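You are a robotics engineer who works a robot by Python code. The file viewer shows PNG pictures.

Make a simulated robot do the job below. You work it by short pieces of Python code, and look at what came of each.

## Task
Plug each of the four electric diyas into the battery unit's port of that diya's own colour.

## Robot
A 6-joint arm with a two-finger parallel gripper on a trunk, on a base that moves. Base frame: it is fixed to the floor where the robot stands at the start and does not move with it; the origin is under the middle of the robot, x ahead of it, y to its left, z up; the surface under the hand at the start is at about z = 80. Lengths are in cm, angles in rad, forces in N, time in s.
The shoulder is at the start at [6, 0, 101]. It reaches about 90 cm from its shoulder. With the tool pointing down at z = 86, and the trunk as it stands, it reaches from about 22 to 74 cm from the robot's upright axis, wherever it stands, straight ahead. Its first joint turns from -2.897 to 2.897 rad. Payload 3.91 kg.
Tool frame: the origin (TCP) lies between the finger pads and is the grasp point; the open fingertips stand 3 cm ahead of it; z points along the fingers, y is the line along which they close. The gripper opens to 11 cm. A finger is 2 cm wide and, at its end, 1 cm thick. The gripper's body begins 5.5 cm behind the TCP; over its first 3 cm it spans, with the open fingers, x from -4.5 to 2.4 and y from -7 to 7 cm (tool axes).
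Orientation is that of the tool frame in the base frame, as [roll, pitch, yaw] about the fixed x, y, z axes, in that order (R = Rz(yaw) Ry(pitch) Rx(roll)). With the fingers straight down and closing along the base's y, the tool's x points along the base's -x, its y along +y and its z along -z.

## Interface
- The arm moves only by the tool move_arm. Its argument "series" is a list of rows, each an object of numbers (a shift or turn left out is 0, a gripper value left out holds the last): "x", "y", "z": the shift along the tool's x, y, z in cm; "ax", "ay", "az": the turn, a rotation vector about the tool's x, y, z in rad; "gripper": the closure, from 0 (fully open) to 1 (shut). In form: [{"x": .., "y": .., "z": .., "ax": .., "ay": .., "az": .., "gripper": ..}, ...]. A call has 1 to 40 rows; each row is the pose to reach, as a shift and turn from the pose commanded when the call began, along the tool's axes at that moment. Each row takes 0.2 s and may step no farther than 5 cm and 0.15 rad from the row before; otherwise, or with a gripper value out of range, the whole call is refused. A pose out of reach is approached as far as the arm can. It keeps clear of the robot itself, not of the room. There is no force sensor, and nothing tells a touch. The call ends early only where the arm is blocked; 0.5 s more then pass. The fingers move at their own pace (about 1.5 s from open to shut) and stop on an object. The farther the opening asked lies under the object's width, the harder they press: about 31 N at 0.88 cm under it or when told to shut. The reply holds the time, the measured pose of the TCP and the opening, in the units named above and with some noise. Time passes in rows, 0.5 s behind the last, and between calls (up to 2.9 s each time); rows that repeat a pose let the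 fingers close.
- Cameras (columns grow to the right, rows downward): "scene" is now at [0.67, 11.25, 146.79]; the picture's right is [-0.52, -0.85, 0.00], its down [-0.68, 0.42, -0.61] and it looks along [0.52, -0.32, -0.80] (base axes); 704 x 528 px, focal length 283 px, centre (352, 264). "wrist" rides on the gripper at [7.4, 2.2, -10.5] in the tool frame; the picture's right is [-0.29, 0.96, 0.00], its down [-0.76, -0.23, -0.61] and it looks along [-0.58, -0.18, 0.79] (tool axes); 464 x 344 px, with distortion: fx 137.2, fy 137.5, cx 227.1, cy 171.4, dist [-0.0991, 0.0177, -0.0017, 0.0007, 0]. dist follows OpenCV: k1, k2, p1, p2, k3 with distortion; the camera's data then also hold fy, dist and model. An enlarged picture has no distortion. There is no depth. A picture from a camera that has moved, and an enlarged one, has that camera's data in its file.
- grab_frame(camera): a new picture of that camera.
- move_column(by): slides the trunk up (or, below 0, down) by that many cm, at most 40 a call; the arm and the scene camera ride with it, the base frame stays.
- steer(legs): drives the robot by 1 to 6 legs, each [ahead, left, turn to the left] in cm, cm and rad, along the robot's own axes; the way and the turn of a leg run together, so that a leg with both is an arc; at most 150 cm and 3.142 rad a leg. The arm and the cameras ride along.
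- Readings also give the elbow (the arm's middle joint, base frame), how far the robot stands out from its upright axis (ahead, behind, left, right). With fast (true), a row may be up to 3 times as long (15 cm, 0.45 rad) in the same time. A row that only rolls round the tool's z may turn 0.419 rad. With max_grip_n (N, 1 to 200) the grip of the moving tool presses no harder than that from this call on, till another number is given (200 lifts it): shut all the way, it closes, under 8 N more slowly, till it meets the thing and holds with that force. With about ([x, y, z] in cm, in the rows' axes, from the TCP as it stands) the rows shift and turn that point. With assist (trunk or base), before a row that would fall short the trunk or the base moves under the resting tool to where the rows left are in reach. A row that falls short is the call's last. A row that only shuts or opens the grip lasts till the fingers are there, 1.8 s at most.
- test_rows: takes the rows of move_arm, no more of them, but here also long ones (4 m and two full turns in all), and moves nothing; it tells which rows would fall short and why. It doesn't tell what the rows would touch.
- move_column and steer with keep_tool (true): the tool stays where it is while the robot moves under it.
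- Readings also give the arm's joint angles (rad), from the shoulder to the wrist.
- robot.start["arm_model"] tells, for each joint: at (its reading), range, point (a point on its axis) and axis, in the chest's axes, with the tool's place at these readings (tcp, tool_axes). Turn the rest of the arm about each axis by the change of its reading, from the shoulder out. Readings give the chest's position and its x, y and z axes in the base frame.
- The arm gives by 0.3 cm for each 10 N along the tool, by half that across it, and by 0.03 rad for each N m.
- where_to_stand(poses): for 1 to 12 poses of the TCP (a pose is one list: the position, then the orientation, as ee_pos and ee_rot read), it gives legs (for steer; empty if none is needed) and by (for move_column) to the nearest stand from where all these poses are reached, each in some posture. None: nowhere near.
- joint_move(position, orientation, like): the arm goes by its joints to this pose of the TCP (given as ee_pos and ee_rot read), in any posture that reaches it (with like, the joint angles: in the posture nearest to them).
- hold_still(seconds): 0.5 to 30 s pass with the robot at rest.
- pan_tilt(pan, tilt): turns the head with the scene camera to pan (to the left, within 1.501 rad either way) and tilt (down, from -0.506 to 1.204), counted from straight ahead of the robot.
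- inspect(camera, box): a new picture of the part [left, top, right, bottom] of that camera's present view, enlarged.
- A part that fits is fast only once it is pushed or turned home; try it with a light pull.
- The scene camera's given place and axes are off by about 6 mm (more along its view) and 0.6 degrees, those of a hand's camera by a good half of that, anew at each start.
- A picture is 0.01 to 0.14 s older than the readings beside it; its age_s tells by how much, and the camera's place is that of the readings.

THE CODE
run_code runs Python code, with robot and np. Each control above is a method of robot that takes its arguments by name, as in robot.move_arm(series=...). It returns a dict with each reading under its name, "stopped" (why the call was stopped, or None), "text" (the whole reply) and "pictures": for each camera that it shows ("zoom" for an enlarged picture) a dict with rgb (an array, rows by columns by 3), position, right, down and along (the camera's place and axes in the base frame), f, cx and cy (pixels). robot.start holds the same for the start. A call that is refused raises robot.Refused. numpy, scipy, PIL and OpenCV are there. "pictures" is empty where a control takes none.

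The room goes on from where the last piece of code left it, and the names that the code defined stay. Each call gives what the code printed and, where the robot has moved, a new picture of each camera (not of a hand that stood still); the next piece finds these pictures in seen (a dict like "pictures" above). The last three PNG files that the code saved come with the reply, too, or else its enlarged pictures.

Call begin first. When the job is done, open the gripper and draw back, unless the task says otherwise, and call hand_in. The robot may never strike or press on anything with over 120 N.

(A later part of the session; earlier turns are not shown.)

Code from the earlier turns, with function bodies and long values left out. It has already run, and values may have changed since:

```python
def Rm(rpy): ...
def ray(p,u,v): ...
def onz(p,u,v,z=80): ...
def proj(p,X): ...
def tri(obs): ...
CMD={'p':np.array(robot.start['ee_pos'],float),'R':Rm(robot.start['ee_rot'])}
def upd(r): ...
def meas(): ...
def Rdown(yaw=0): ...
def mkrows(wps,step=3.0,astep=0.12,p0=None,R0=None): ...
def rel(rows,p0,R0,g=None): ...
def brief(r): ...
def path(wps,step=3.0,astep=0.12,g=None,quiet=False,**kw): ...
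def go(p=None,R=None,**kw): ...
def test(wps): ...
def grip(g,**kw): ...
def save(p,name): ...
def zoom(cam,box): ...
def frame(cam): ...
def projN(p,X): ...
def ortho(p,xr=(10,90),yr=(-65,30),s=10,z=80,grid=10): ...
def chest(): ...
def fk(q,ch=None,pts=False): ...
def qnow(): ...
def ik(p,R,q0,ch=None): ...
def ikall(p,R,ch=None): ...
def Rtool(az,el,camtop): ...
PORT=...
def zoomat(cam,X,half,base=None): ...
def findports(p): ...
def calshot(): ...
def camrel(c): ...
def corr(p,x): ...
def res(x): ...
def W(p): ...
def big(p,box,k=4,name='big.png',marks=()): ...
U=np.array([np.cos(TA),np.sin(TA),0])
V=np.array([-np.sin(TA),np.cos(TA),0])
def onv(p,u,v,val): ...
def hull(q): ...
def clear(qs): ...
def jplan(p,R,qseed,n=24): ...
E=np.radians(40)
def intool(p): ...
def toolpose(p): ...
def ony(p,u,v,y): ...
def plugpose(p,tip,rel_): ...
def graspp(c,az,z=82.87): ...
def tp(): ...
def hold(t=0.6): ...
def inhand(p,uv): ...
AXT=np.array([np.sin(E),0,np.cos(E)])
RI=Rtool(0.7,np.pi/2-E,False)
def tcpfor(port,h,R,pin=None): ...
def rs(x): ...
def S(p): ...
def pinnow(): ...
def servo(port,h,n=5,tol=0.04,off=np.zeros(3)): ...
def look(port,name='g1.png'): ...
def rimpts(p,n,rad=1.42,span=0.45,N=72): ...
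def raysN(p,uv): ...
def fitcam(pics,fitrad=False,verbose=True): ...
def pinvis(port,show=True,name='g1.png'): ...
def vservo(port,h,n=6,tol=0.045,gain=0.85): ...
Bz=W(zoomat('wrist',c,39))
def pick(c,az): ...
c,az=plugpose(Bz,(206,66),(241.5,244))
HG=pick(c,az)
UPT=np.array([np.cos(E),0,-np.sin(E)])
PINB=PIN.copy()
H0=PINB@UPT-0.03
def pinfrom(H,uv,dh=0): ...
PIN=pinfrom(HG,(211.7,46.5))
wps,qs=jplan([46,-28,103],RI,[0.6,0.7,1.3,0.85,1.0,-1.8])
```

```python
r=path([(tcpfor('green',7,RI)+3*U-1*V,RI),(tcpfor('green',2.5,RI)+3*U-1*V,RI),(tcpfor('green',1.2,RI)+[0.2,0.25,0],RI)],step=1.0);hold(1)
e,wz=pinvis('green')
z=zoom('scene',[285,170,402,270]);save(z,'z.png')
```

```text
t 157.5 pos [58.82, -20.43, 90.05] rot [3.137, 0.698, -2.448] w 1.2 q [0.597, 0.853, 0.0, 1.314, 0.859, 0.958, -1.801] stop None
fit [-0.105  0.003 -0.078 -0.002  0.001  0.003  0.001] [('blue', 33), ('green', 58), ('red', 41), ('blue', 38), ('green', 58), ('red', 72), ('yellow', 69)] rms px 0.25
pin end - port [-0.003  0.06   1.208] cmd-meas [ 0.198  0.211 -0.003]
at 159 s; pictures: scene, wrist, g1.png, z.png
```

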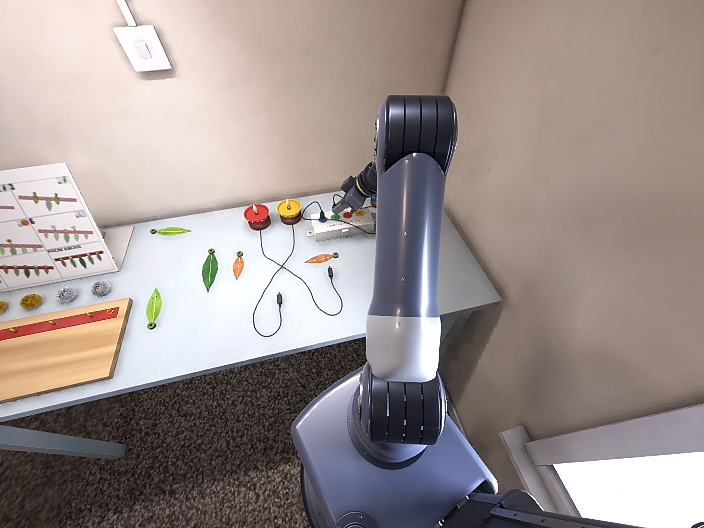

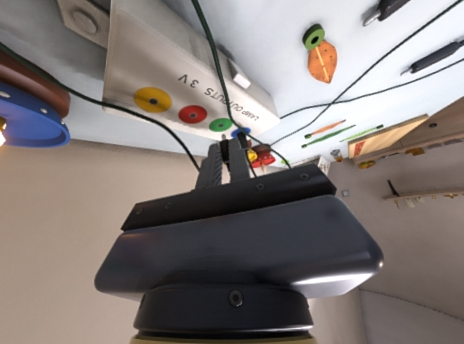

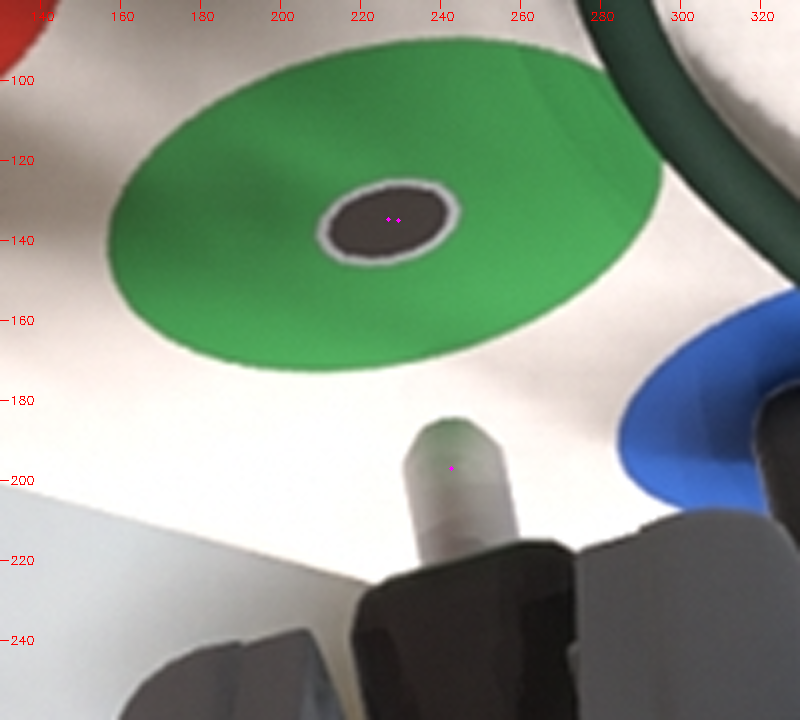

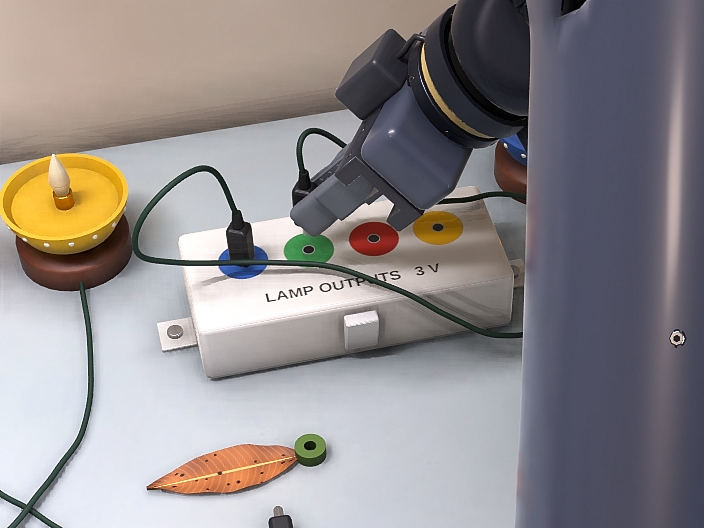

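```python
vservo('green',0.25)
go(CMD['p']+[0,0,-0.6],step=0.15,quiet=True);hold(0.6)
e,wz=pinvis('green')
```

```text
pin end - port [-0.003  0.06   1.208] cmd-meas [ 0.198  0.211 -0.003]
pin end - port [0.088 0.001 0.447] cmd-meas [ 0.11   0.221 -0.055]
pin end - port [0.065 0.039 0.338] cmd-meas [ 0.053  0.182 -0.116]
pin end - port [-0.027 -0.041  0.222] cmd-meas [ 0.091  0.229 -0.075]
fit [ 0.058 -0.03  -0.03  -0.001  0.001  0.003  0.001] [('blue', 15), ('green', 35), ('red', 37), ('blue', 23), ('green', 37), ('red', 62), ('yellow', 44)] rms px 0.32
pin end - port [ 0.037  0.011 -0.224] cmd-meas [ 0.06   0.177 -0.215]
at 164 s; pictures: scene, wrist, g1.png
```

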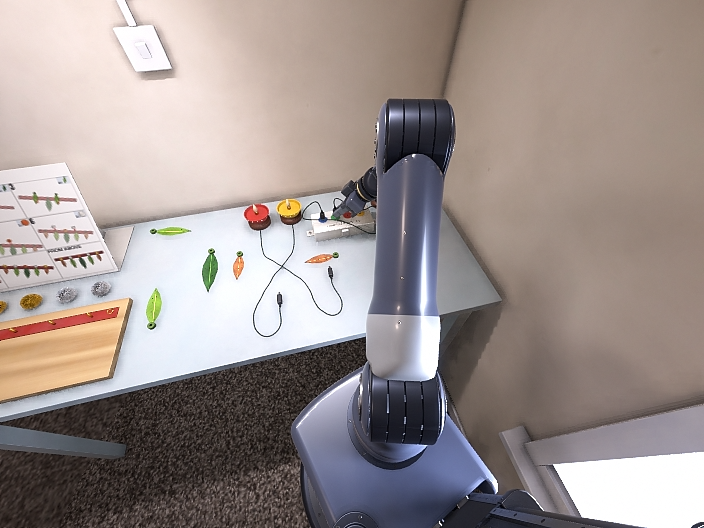

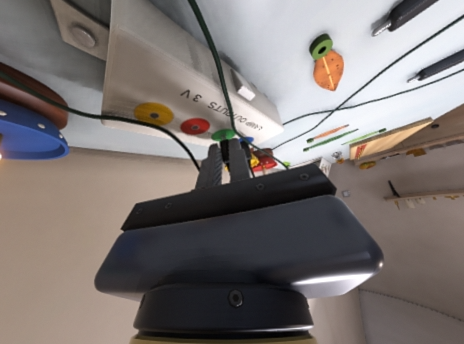

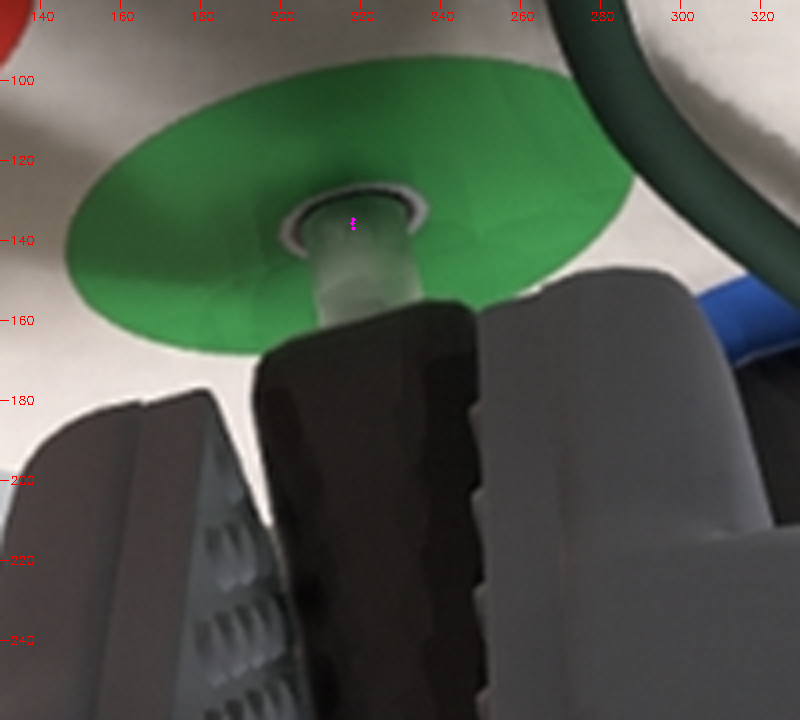

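```python
def seat(port):
    prev=None
    for i in range(5):
        go(CMD['p']+[0,0,-0.3],step=0.1,quiet=True);hold(0.6)
        e,wz=pinvis(port,show=False)
        if e[2]<-0.85 and prev is not None and prev-e[2]<0.05: break
        prev=e[2]
    lag=(CMD['p']-toolpose(wz)[0])[2]
    go(CMD['p']+[0,0,-lag+0.07],step=0.2,quiet=True);hold(0.6);e,wz=pinvis(port,show=False)
    go(CMD['p']+[0,0,-0.3],step=0.2,quiet=True);hold(0.6);e,wz=pinvis(port)
    return e
def release(port):
    grip(0.79);hold(0.5)
    go(CMD['p']-4*CMD['R'][:,2],step=0.8);hold()
    save(zoomat('wrist',PORT[port]+[0,0,1.5],55),'rel.png')
e=seat('green')
if e[2]<-0.85:
    release('green');save(zoom('scene',[285,170,402,270]),'z.png')
```

```text
pin end - port [ 0.039  0.015 -0.382] cmd-meas [ 0.067  0.178 -0.35 ]
pin end - port [ 0.027  0.012 -0.504] cmd-meas [ 0.09   0.185 -0.521]
pin end - port [ 0.039  0.014 -0.758] cmd-meas [ 0.069  0.208 -0.562]
pin end - port [ 0.047  0.017 -0.974] cmd-meas [ 0.084  0.189 -0.643]
pin end - port [ 0.034  0.015 -0.973] cmd-meas [ 0.109  0.2   -0.934]
pin end - port [ 0.036  0.019 -0.977] cmd-meas [0.042 0.148 0.027]
fit [-0.016  0.184 -0.04  -0.002  0.001  0.003  0.001] [('blue', 6), ('green', 11), ('red', 24), ('blue', 12), ('green', 8), ('red', 45), ('yellow', 48)] rms px 0.38
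pin end - port [ 0.037  0.023 -0.975] cmd-meas [ 0.07   0.162 -0.255]
t 175.2 pos [58.75, -20.58, 87.76] rot [-3.138, 0.696, -2.436] w 2.3 q [0.599, 0.895, 0.0, 1.323, 0.883, 0.927, -1.857] stop None
t 177.3 pos [56.7, -22.09, 90.8] rot [-3.138, 0.696, -2.436] w 2.31 q [0.646, 0.824, 0.0, 1.34, 0.845, 0.991, -1.84] stop None
at 178 s; pictures: scene, wrist, g1.png, rel.png, z.png
```

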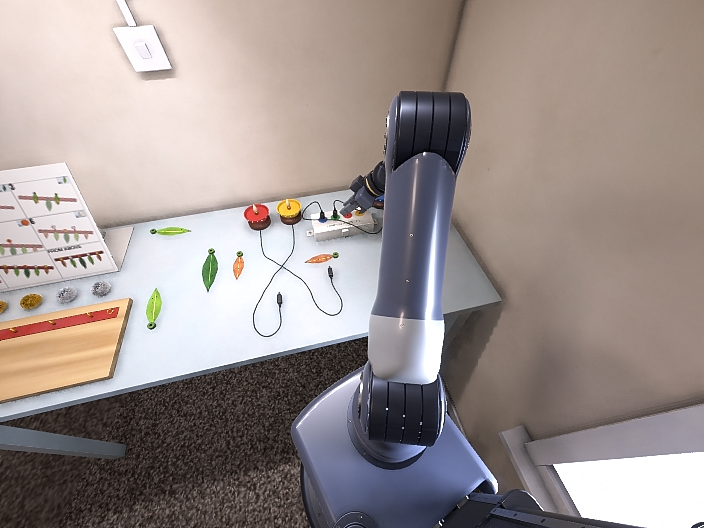

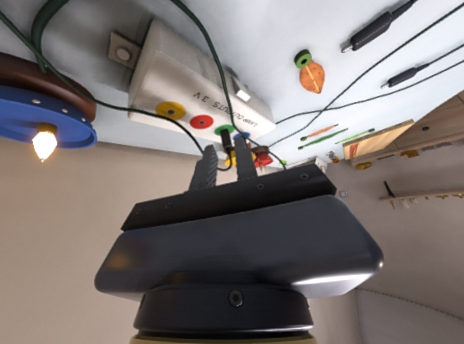

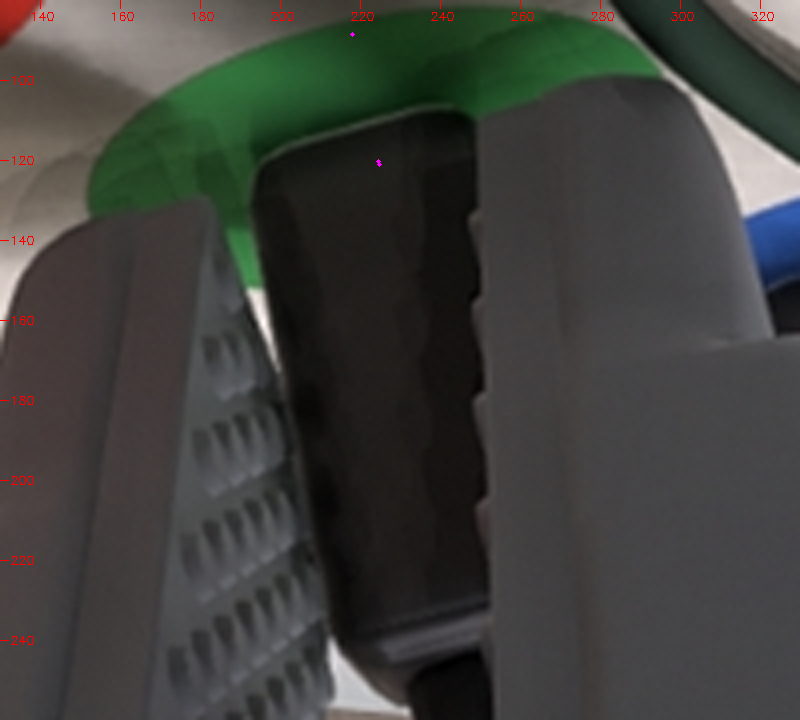

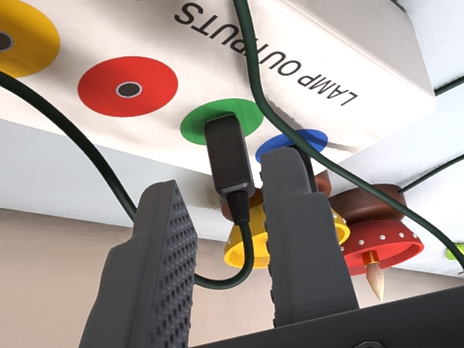

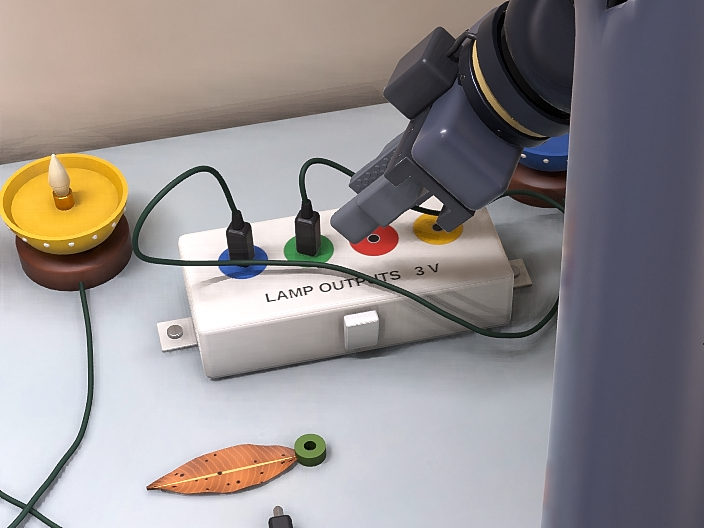

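```python
go(CMD['p']-5*CMD['R'][:,2]+[0,0,3],step=1.5,quiet=True)
go([44,-30,103],step=2.5);hold()
z=zoom('scene',[230,160,440,345])
wz=zoom('wrist',[0,0,300,200])
```

```text
t 181.6 pos [43.94, -30.15, 103.14] rot [-3.138, 0.696, -2.436] w 2.31 q [0.944, 0.569, 0.0, 1.354, 0.716, 1.347, -1.861] stop None
at 182 s; pictures: scene, wrist, 336_zoom.png, 337_zoom.png
```

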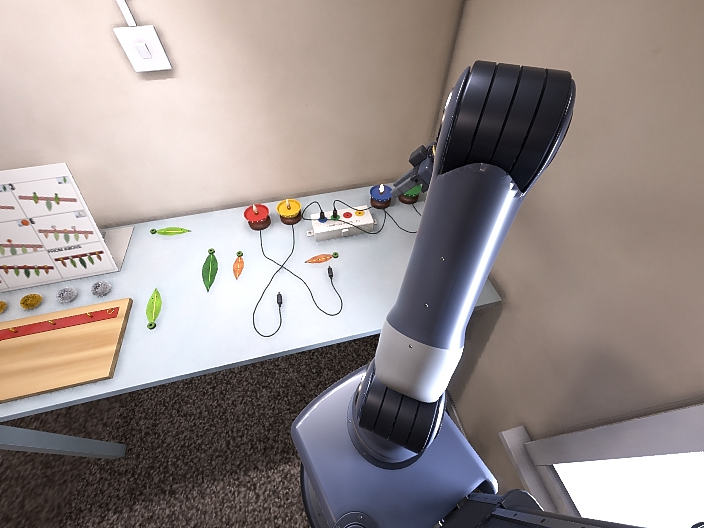

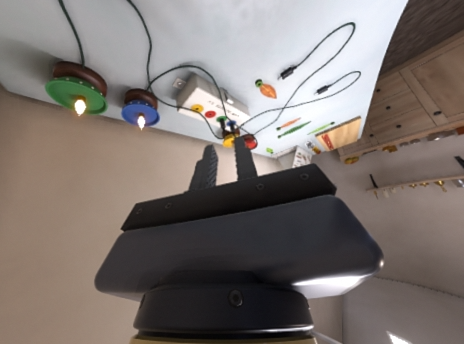

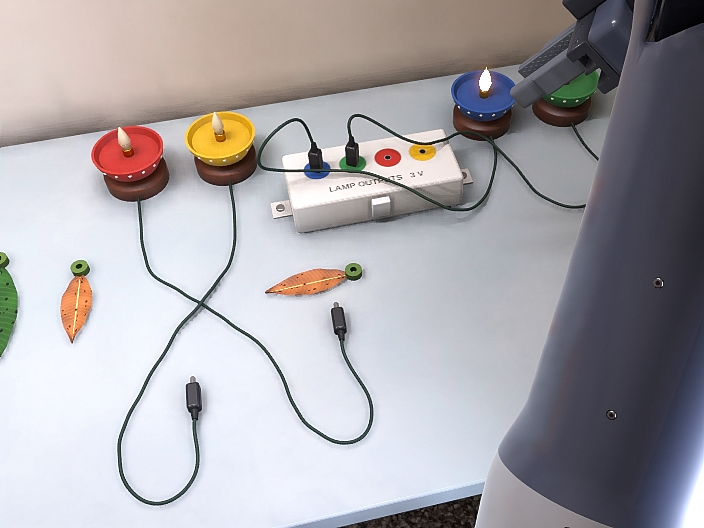

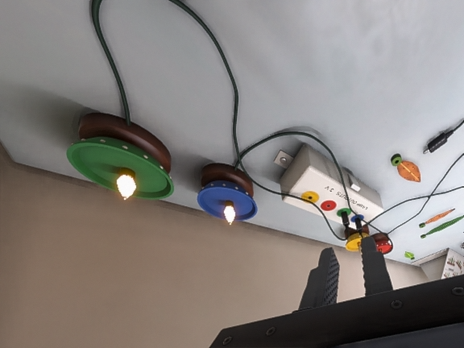

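```python
zs=S(z)
c,az=plugpose(zs,(336.5,302),(342.5,340))
cY,azY=plugpose(zs,(193,376.5),(195.5,420))
for a_ in (az,az-0.05,az-0.1,az-0.15,az-0.2):
    gp,gR=graspp(c,a_)
    print(round(a_,2),[ikall(gp+[0,0,h],gR) for h in(0,4,10)])
gp,gR=graspp(cY,azY);print([ikall(gp+[0,0,h],gR) for h in(0,4,10)])
```

```text
centre [45.249 -8.678 80.6  ] az -0.383 len 4.78
centre [44.662  7.185 80.6  ] az -0.352 len 4.79
-0.38 [[array([ 0.087,  0.745,  2.295, -2.816,  0.776, -0.044])], [array([ 0.086,  0.568,  2.31 , -2.748,  0.625, -0.131])], [array([ 0.086,  0.315,  2.294, -2.507,  0.388, -0.404]), array([ 0.086,  0.315,  2.294,  0.635, -0.388,  2.737])]]
-0.43 [[array([ 0.05 ,  0.745,  2.286, -2.718,  0.771, -0.06 ])], [array([ 0.05 ,  0.571,  2.301, -2.633,  0.629, -0.171]), array([ 0.05 ,  0.571,  2.301,  0.509, -0.629,  2.97 ])], [array([ 0.05 ,  0.321,  2.285, -2.35 ,  0.415, -0.495]), array([ 0.05 ,  0.32 ,  2.285,  0.792, -0.415,  2.646])]]
-0.48 [[array([ 0.016,  0.745,  2.275, -2.62 ,  0.766, -0.079])], [array([ 0.016,  0.574,  2.29 , -2.519,  0.634, -0.211]), array([ 0.015,  0.574,  2.29 ,  0.623, -0.634,  2.93 ])], [array([ 0.015,  0.327,  2.274, -2.209,  0.445, -0.57 ]), array([ 0.015,  0.327,  2.274,  0.933, -0.445,  2.571])]]
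-0.53 [[array([-0.017,  0.746,  2.262, -2.522,  0.762, -0.102])], [array([-0.017,  0.577,  2.277, -2.408,  0.641, -0.251]), array([-0.017,  0.577,  2.277,  0.734, -0.641,  2.89 ])], [array([-0.017,  0.335,  2.262, -2.084,  0.478, -0.631]), array([-0.017,  0.335,  2.261,  1.058, -0.478,  2.51 ])]]
-0.58 [[array([-0.047,  0.747,  2.247, -2.425,  0.758, -0.127])], [array([-0.047,  0.582,  2.262, -2.299,  0.65 , -0.291]), array([-0.047,  0.581,  2.262,  0.843, -0.65 ,  2.85 ])], [array([-0.047,  0.345,  2.247, -1.972,  0.513, -0.68 ]), array([-0.047,  0.344,  2.247,  1.17 , -0.513,  2.461])]]
[[array([-0.545,  0.752,  2.209, -2.105,  0.77 , -0.205]), array([-0.545,  0.751,  2.208,  1.037, -0.77 ,  2.936])], [array([-0.545,  0.594,  2.223, -1.962,  0.705, -0.397]), array([-0.545,  0.593,  2.222,  1.18 , -0.705,  2.744])], [array([-0.546,  0.368,  2.208, -1.669,  0.646, -0.77 ]), array([-0.546,  0.368,  2.208,  1.473, -0.646,  2.371])]]
at 182 s; pictures: none, as the robot has not moved
```

```python
gp,gR=graspp(c,-0.43)
go([44,-22,106],step=2.5,g=0.7,quiet=True)
wps,qs=jplan(gp+[0,0,13],gR,[0.05,0.25,2.27,-2.2,0.38,-0.65],n=30)
print(np.array([w[0] for w in wps[::4]]))
cl=clear(qs)
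if cl['z']>91 and min(w[0][0] for w in wps)>25:
    r=path(wps,step=3,astep=0.13)
    r=go(gp+[-0.8,0.35,4],step=1.5);hold()
    Bz=W(zoomat('wrist',c,39))
    big(Bz,(120,40,340,310),3,'g1.png',[proj(Bz,c+t*np.array([np.cos(az),np.sin(az),0])) for t in(-2.35,0,2.35)]);
```

```text
err 0.0 q [ 0.05   0.209  2.266 -2.086  0.333 -0.78 ] {'right': np.float64(12.9), 'back': np.float64(24.6), 'z': np.float64(93.0)}
[[ 43.066 -21.689 104.321]
 [ 39.193 -21.65   99.313]
 [ 36.402 -22.971  96.965]
 [ 35.821 -24.368  96.672]
 [ 37.522 -24.357  97.421]
 [ 40.512 -21.857  98.118]
 [ 43.133 -16.681  97.916]
 [ 43.733  -9.692  96.434]]
t 190.4 pos [43.39, -8.03, 95.9] rot [3.134, -0.872, -0.427] w 3.28 q [0.059, 0.208, 0.0, 2.258, -2.072, 0.328, -0.803] stop None
t 192.2 pos [42.63, -7.68, 86.93] rot [3.134, -0.872, -0.427] w 3.28 q [0.047, 0.562, 0.0, 2.325, -2.634, 0.642, -0.168] stop None
at 193 s; pictures: scene, wrist, g1.png
```

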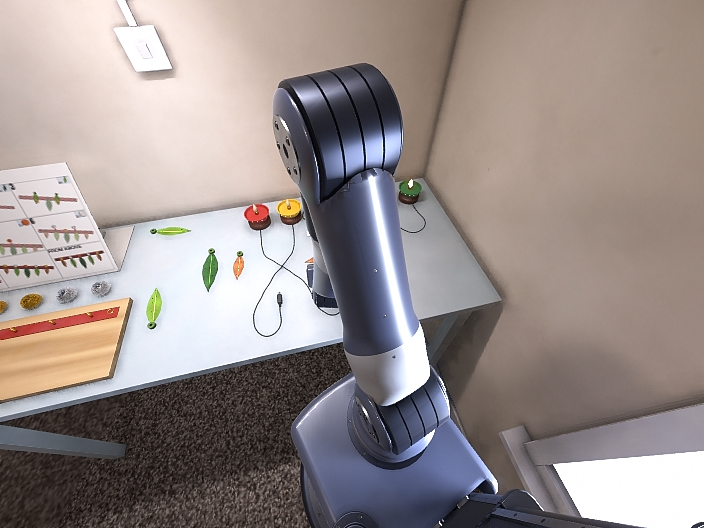

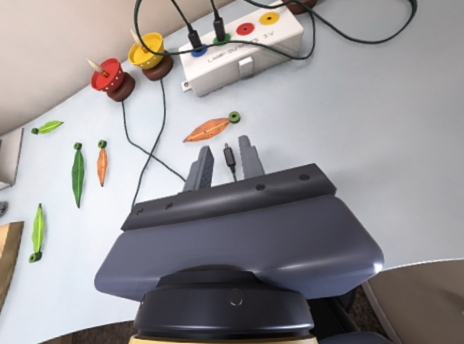

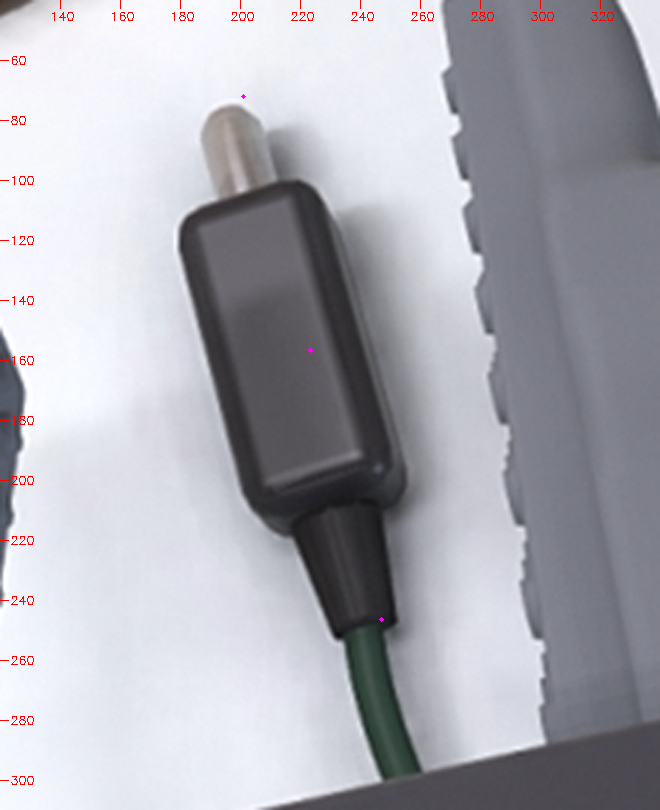

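```python
c,az=plugpose(Bz,(196.5,75),(241.5,250))
HR=pick(c,-0.425)
```

```text
centre [45.26  -8.531 80.6  ] az -0.387 len 4.71
corr [0.086 0.184 0.005]
[43.495 -7.795 82.787] [43.57 -7.65 83.  ] [43.438 -7.706 82.87 ]
t 196.7 pos [43.42, -7.72, 82.94] rot [3.139, -0.873, -0.423] w 1.67 q [0.052, 0.742, 0.0, 2.288, -2.728, 0.77, -0.059] stop None
t 197.5 pos [43.45, -7.71, 82.93] rot [3.139, -0.872, -0.422] w 1.2 q [0.052, 0.742, 0.0, 2.288, -2.728, 0.768, -0.061] stop None
at 198 s; pictures: scene, wrist, g1.png
```

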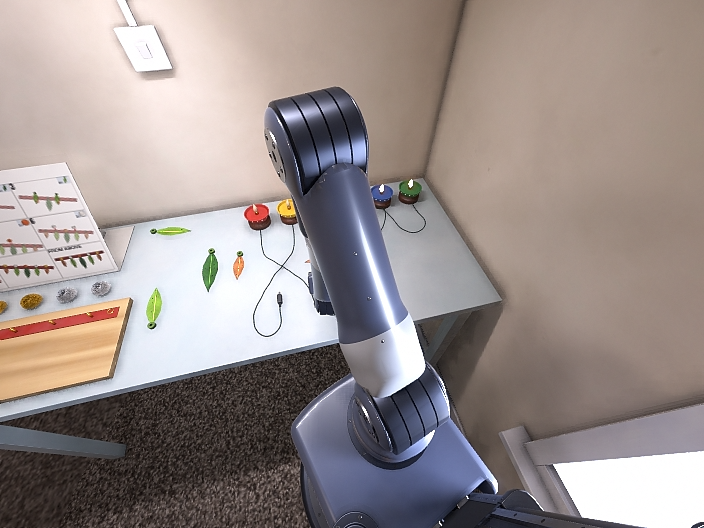

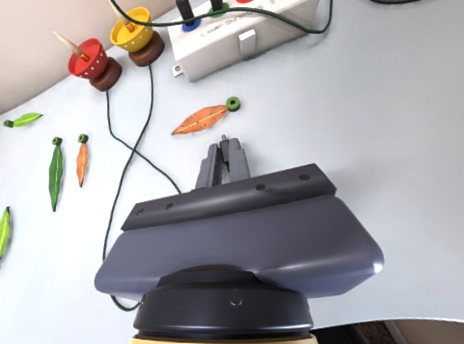

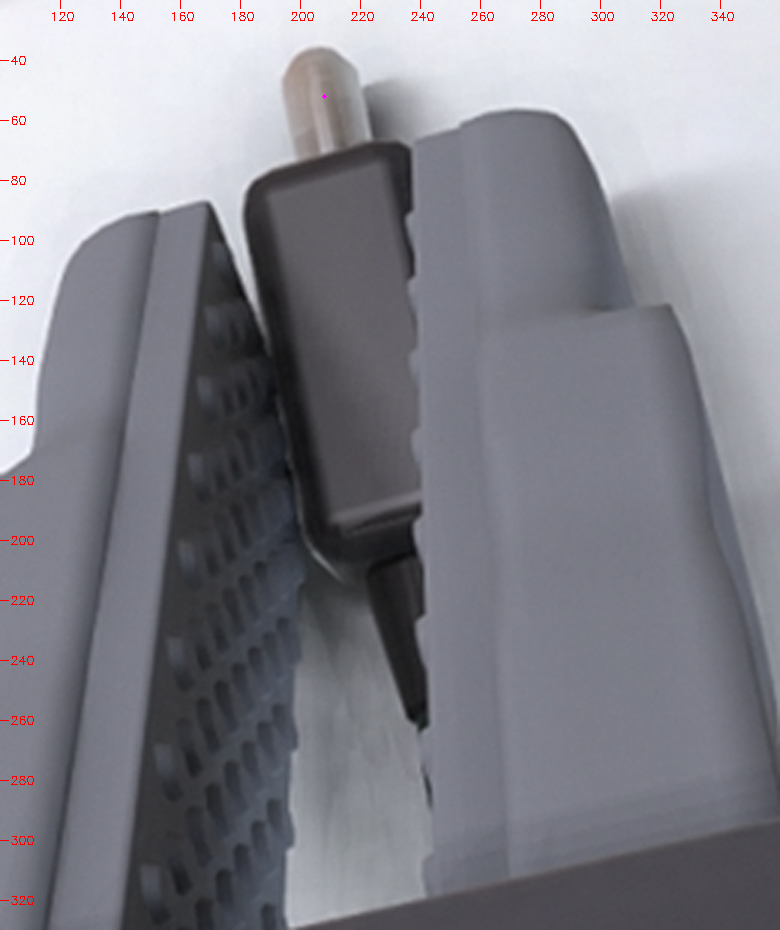

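```python
PIN=pinfrom(HR,(206.7,49),0.03)
go(CMD['p']+[0,0,3],step=1.0,quiet=True)
go([42,-6.5,94],step=2.0)
def rollplan(p1,R1,qseed,n=30):
    wps,qs=jplan(p1,R1,qseed,n);p0=CMD['p'];p1=np.array(p1,float)
    out=[(p0+(p1-p0)*(i+1)/n,w[1]) for i,w in enumerate(wps)]
    q=qs[0];Q=[q];er=[]
    for p,R in out:
        q,e=ik(p,R,q);Q.append(q);er.append(e)
    Q=np.array(Q);print('max err',max(er),'max dq',np.abs(np.diff(Q,axis=0)).max(0),clear(Q));print(Q[::4],Q[-1]);return out
out=rollplan([43,-9,103],RI,[0.6,0.3,1.8,0.85,1.0,-1.8])
for w in out[::4]:print(w[0],'rear',-w[1]@AXT,'z',w[1][:,2])
```

```text
PIN [ 0.865 -0.029  4.54 ] mid plane [0.943 0.    4.345]
t 200.5 pos [41.73, -6.64, 93.97] rot [3.141, -0.873, -0.423] w 1.2 q [0.01, 0.241, 0.0, 2.325, -2.227, 0.401, -0.599] stop None
err 0.0 q [ 0.576  0.188  1.88   0.811  1.012 -1.702] {'right': np.float64(25.0), 'back': np.float64(29.6), 'z': np.float64(90.0)}
max err 3.493475885502041e-11 max dq [0.046 0.01  0.04  0.182 0.053 0.092] {'right': np.float64(25.0), 'back': np.float64(28.3), 'z': np.float64(92.1)}
[[-0.003  0.247  2.325 -2.219  0.41  -0.596]
 [-0.146  0.263  2.233 -1.595  0.619 -0.794]
 [-0.184  0.283  2.087 -1.16   0.805 -0.893]
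 [-0.133  0.295  1.931 -0.815  0.952 -0.966]
 [-0.023  0.291  1.805 -0.504  1.047 -1.035]
 [ 0.127  0.268  1.735 -0.187  1.082 -1.125]
 [ 0.303  0.231  1.739  0.164  1.062 -1.273]
 [ 0.488  0.196  1.818  0.577  1.021 -1.527]] [ 0.576  0.188  1.88   0.811  1.012 -1.702]
[42.033 -6.583 94.3  ] rear [-0.871  0.492 -0.007] z [ 0.677 -0.367 -0.637]
[42.167 -6.917 95.5  ] rear [-0.645  0.764  0.015] z [ 0.538 -0.536 -0.651]
[42.3  -7.25 96.7 ] rear [-0.354  0.928  0.116] z [ 0.342 -0.605 -0.719]
[42.433 -7.583 97.9  ] rear [-0.06   0.956  0.287] z [ 0.156 -0.544 -0.824]
[42.567 -7.917 99.1  ] rear [0.173 0.848 0.502] z [ 0.046 -0.362 -0.931]
[ 42.7   -8.25 100.3 ] rear [0.288 0.628 0.723] z [ 0.057 -0.103 -0.993]
[ 42.833  -8.583 101.5  ] rear [0.253 0.345 0.904] z [ 0.196  0.167 -0.966]
[ 42.967  -8.917 102.7  ] rear [0.067 0.063 0.996] z [ 0.427  0.377 -0.822]
at 201 s; pictures: scene, wrist
```

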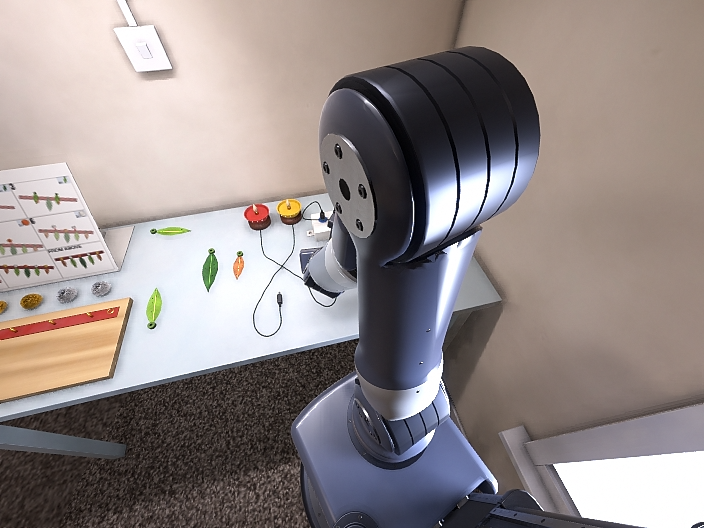

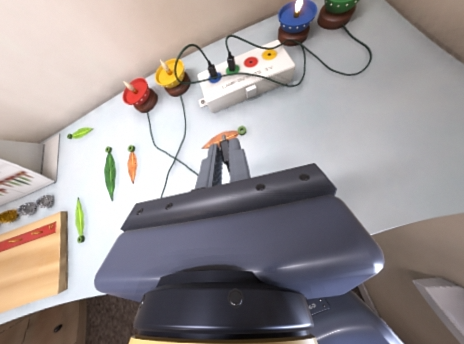

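```python
r=path(out,step=3,astep=0.13);hold(1)
z=zoom('scene',[220,150,420,345])
```

```text
t 207.6 pos [42.9, -9.0, 103.11] rot [-3.14, 0.698, -2.439] w 1.2 q [0.578, 0.187, 0.0, 1.874, 0.81, 1.018, -1.702] stop None
at 209 s; pictures: scene, wrist, 363_zoom.png
```

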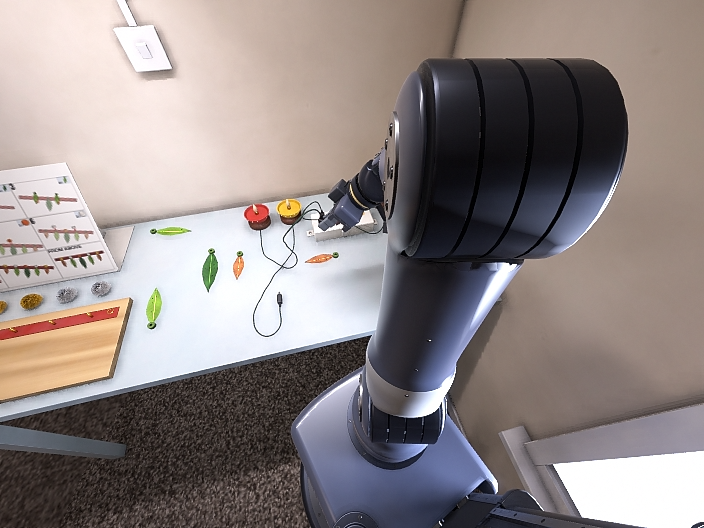

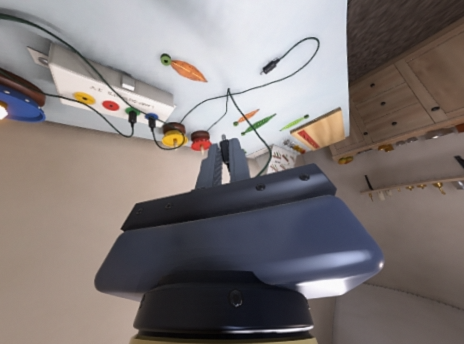

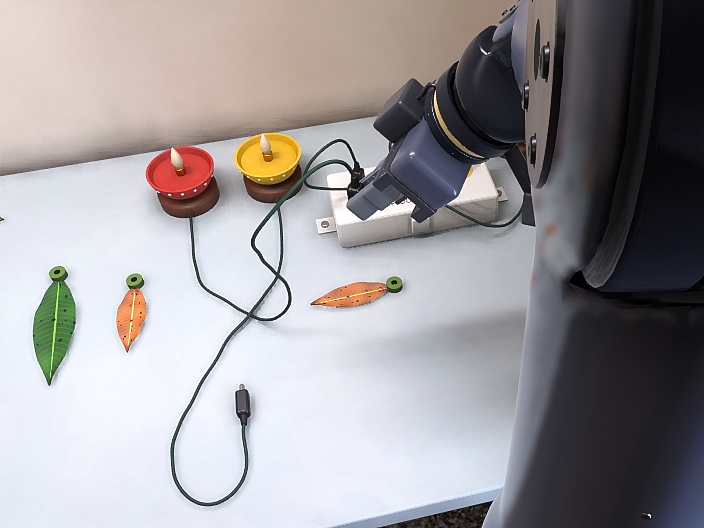

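```python
r=path([([48,-17,105],RI),(tcpfor('red',12,RI)-2*U,RI)],step=1.5);hold(1)
z=zoom('scene',[220,150,420,345])
```

```text
t 212.2 pos [55.54, -23.77, 100.85] rot [-3.14, 0.698, -2.439] w 1.2 q [0.686, 0.679, 0.0, 1.251, 0.752, 1.182, -1.676] stop None
at 213 s; pictures: scene, wrist, 367_zoom.png
```

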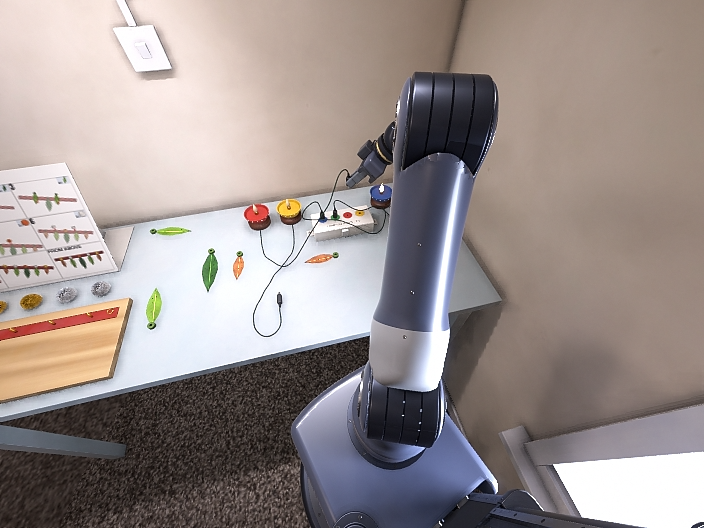

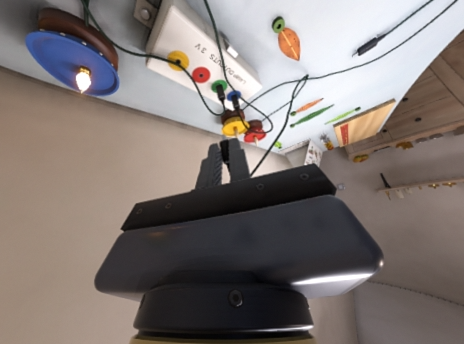

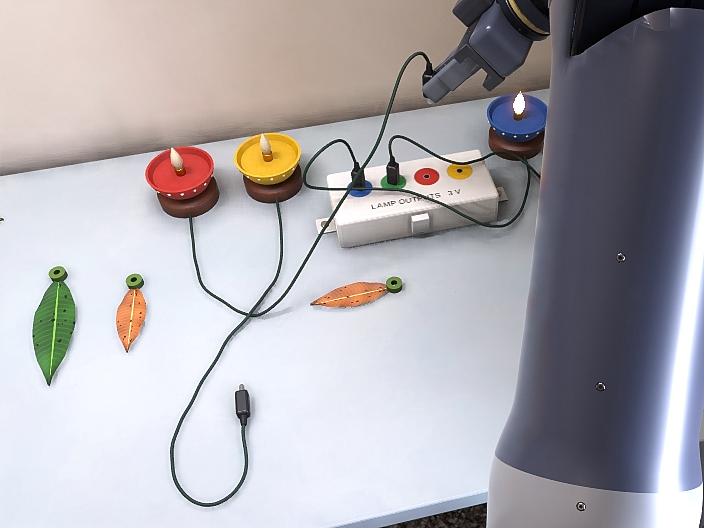

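```python
r=path([(tcpfor('red',6,RI)-1*U,RI),(tcpfor('red',1.2,RI)+[0.1,0.2,0],RI)],step=1.0);hold(1)
e,wz=pinvis('red')
z=zoom('scene',[260,170,402,290]);save(z,'z.png')
```

```text
t 216.7 pos [57.63, -24.37, 90.14] rot [-3.14, 0.698, -2.441] w 1.2 q [0.667, 0.881, 0.0, 1.258, 0.831, 1.021, -1.829] stop None
fit [ 0.115  0.006 -0.003 -0.001  0.002  0.001  0.001] [('blue', 14), ('green', 42), ('red', 72), ('yellow', 26), ('blue', 27), ('green', 41), ('red', 63), ('yellow', 47)] rms px 0.21
pin end - port [0.061 0.087 1.298] cmd-meas [ 0.043  0.125 -0.093]
at 218 s; pictures: scene, wrist, g1.png, z.png
```

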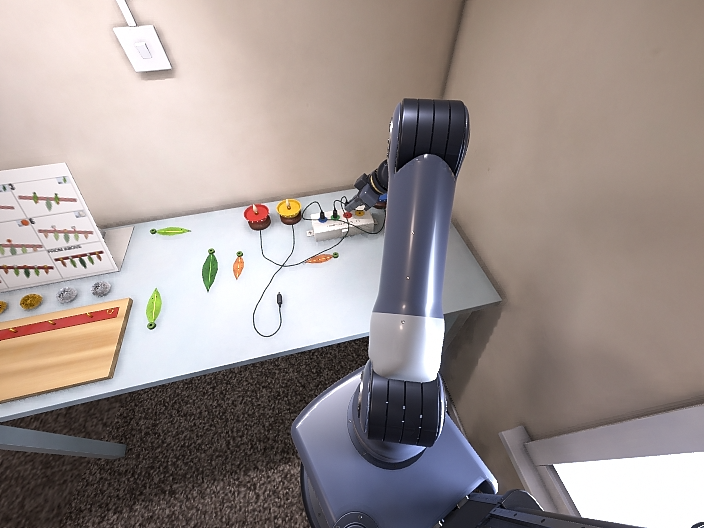

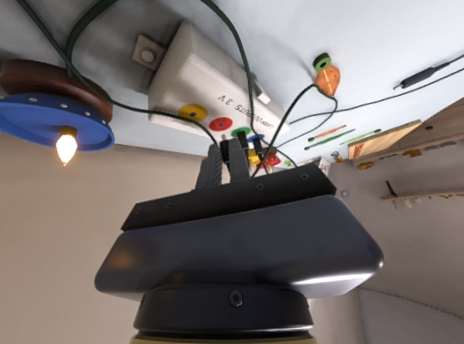

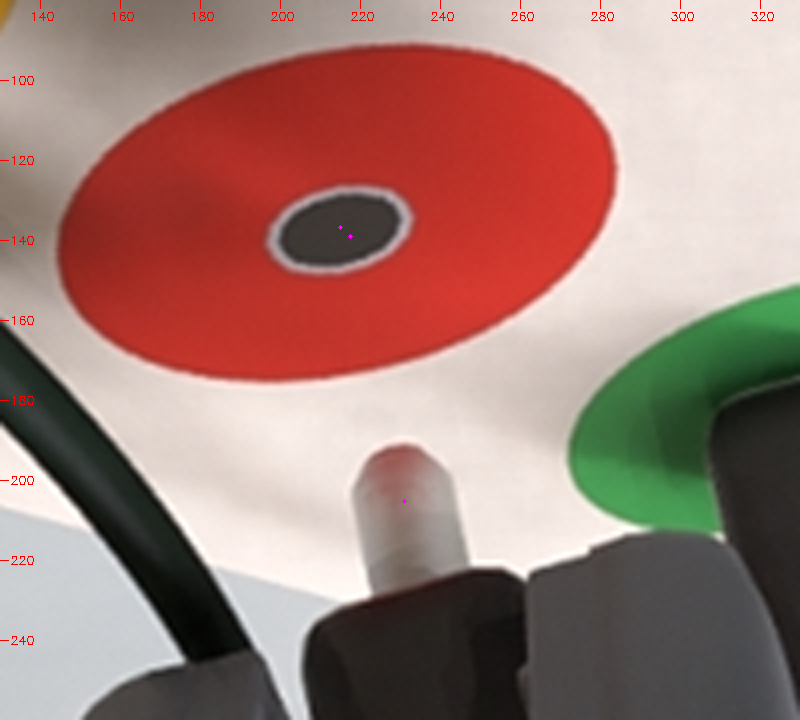

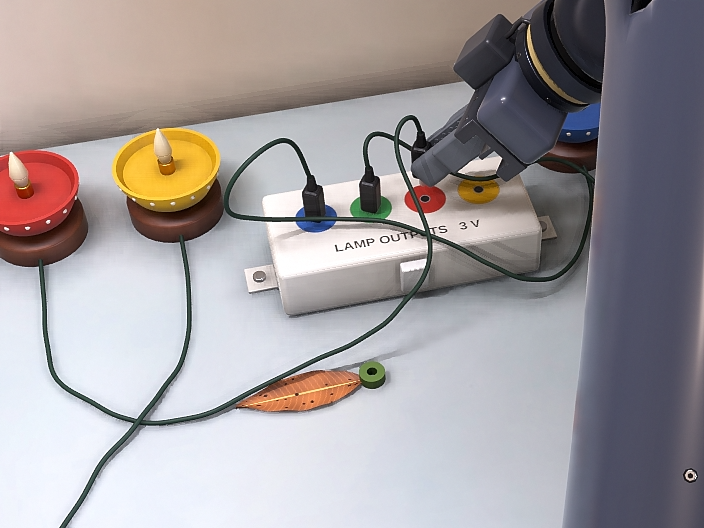

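```python
vservo('red',0.25)
go(CMD['p']+[0,0,-0.6],step=0.15,quiet=True);hold(0.6)
e,wz=pinvis('red')
```

```text
pin end - port [0.058 0.085 1.301] cmd-meas [ 0.045  0.126 -0.095]
pin end - port [-0.045  0.001  0.495] cmd-meas [ 0.086  0.151 -0.183]
pin end - port [-0.037 -0.009  0.236] cmd-meas [ 0.12   0.155 -0.133]
fit [-0.143  0.017 -0.042 -0.003  0.001  0.006  0.001] [('blue', 13), ('green', 20), ('red', 32), ('yellow', 33), ('blue', 20), ('green', 18), ('red', 32), ('yellow', 60)] rms px 0.39
pin end - port [ 0.019  0.022 -0.185] cmd-meas [ 0.072  0.13  -0.306]
at 222 s; pictures: scene, wrist, g1.png
```

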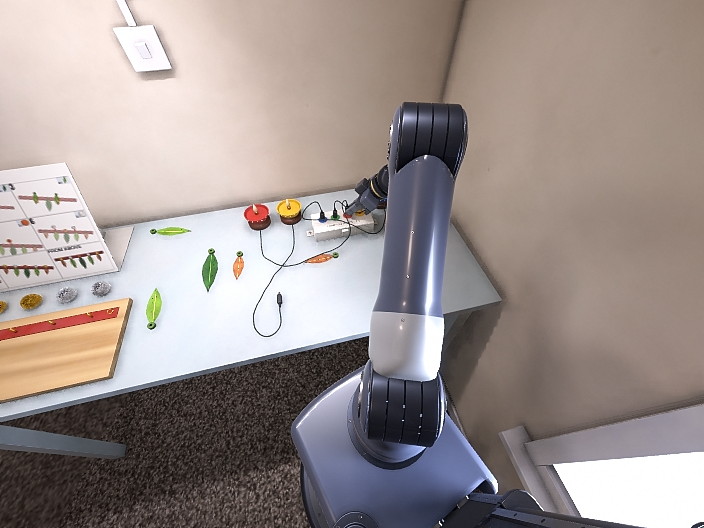

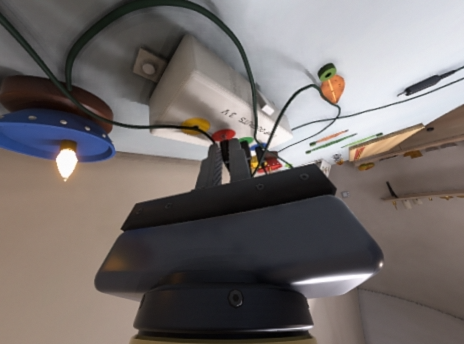

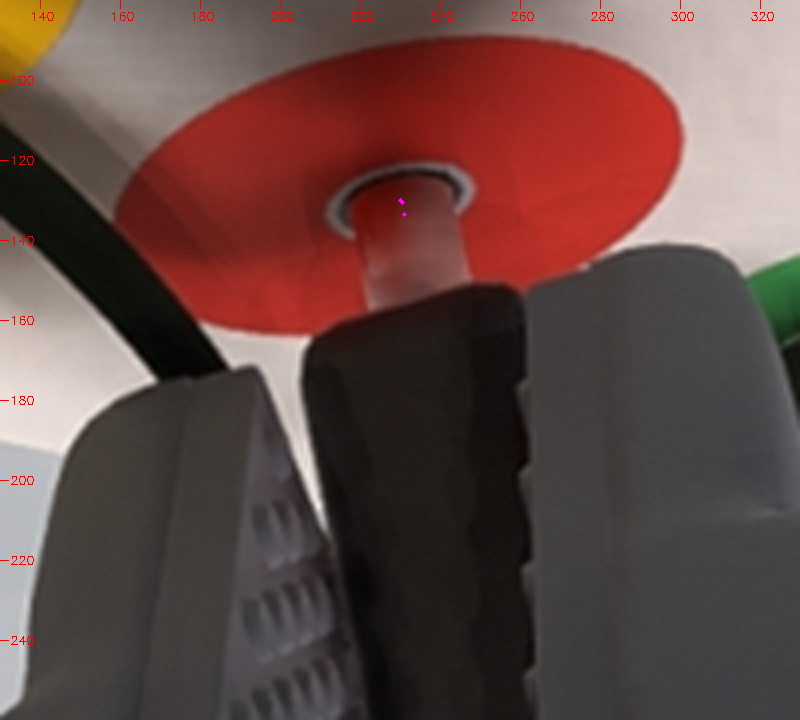

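```python
e=seat('red')
if e[2]<-0.85:
    release('red');save(zoom('scene',[240,170,402,300]),'z.png')
```

```text
pin end - port [ 0.02   0.013 -0.361] cmd-meas [ 0.089  0.139 -0.422]
pin end - port [ 0.004  0.004 -0.498] cmd-meas [ 0.118  0.156 -0.577]
pin end - port [ 0.049  0.013 -0.848] cmd-meas [ 0.075  0.137 -0.529]
pin end - port [ 0.03   0.015 -0.937] cmd-meas [ 0.093  0.157 -0.733]
pin end - port [ 0.037  0.014 -0.94 ] cmd-meas [ 0.118  0.159 -1.015]
pin end - port [ 0.019  0.007 -0.926] cmd-meas [0.046 0.124 0.002]
fit [-0.038  0.143 -0.074 -0.001  0.001  0.004  0.   ] [('blue', 12), ('green', 19), ('red', 11), ('yellow', 21), ('blue', 21), ('green', 18), ('red', 12), ('yellow', 42)] rms px 0.78
pin end - port [ 0.006  0.007 -0.919] cmd-meas [ 0.114  0.127 -0.281]
t 233.4 pos [57.51, -24.43, 87.77] rot [3.137, 0.702, -2.446] w 2.27 q [0.67, 0.923, 0.0, 1.267, 0.857, 0.993, -1.871] stop None
t 235.5 pos [55.38, -25.9, 90.73] rot [3.137, 0.7, -2.448] w 2.28 q [0.719, 0.859, 0.0, 1.279, 0.82, 1.056, -1.857] stop None
at 236 s; pictures: scene, wrist, g1.png, rel.png, z.png
```

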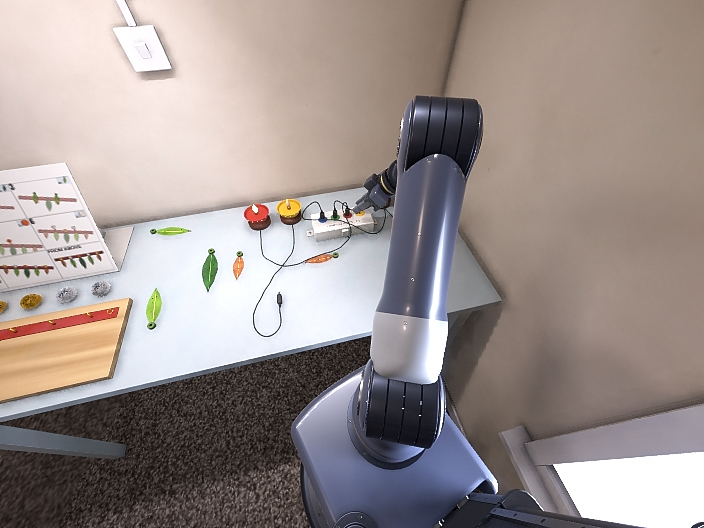

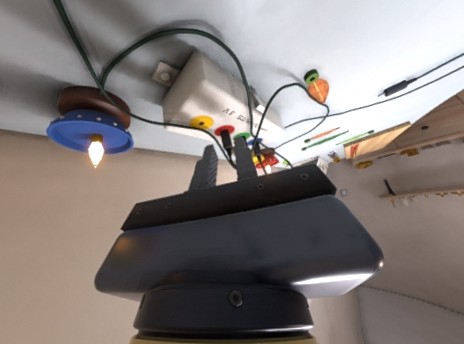

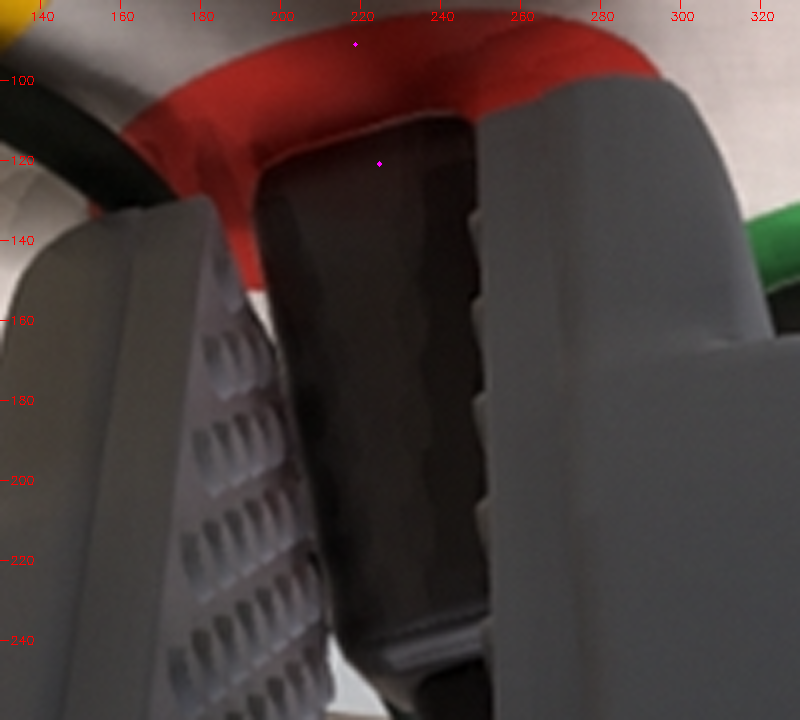

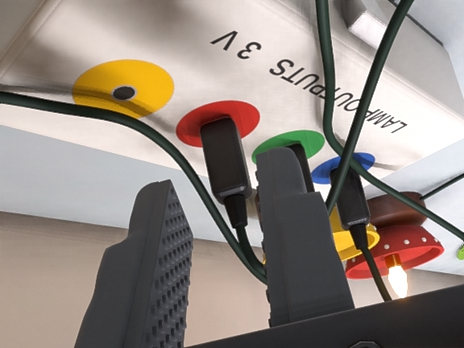

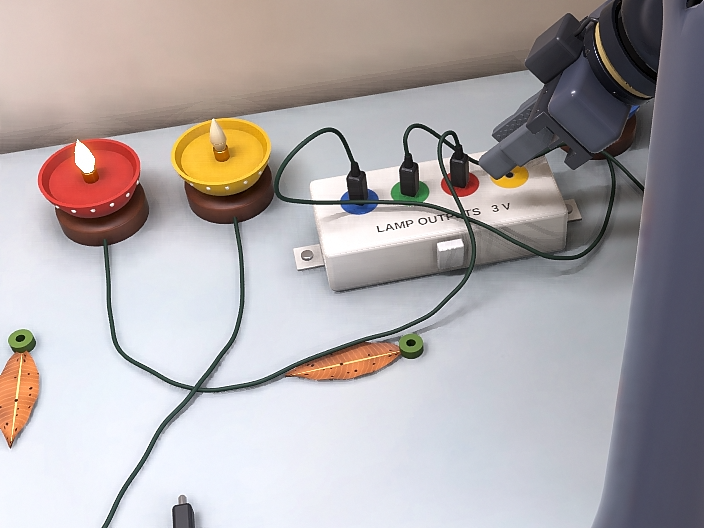

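```python
go(CMD['p']-4*CMD['R'][:,2]+[0,0,4],step=1.5,quiet=True);hold()
Y1=W(zoomat('wrist',PORT['yellow'],60))
go([56,-27,106],Rdown(0.2),step=2.5);hold()
Y2=W(zoomat('wrist',PORT['yellow'],60))
Y1=corr(Y1,fitcam([Y1])[:6]);Y2=corr(Y2,fitcam([Y2])[:6])
save(ortho(Y1,(50,66),(-38,-18),40,85.5,2),'o1.png');save(ortho(Y2,(50,66),(-38,-18),40,85.5,2),'o2.png')
```

```text
t 240.4 pos [55.99, -27.16, 106.06] rot [-3.14, 0.0, -2.94] w 2.28 q [0.496, 0.771, 0.0, 0.787, 0.0, 1.583, -0.698] stop None
fit [ 0.038 -0.101 -0.008  0.     0.     0.     0.   ] [('blue', 21), ('green', 34), ('red', 45), ('yellow', 48)] rms px 0.16
fit [ 0.033 -0.042  0.072  0.     0.    -0.     0.   ] [('blue', 44), ('green', 35), ('red', 44), ('yellow', 65)] rms px 0.19
at 241 s; pictures: scene, wrist, o1.png, o2.png
```

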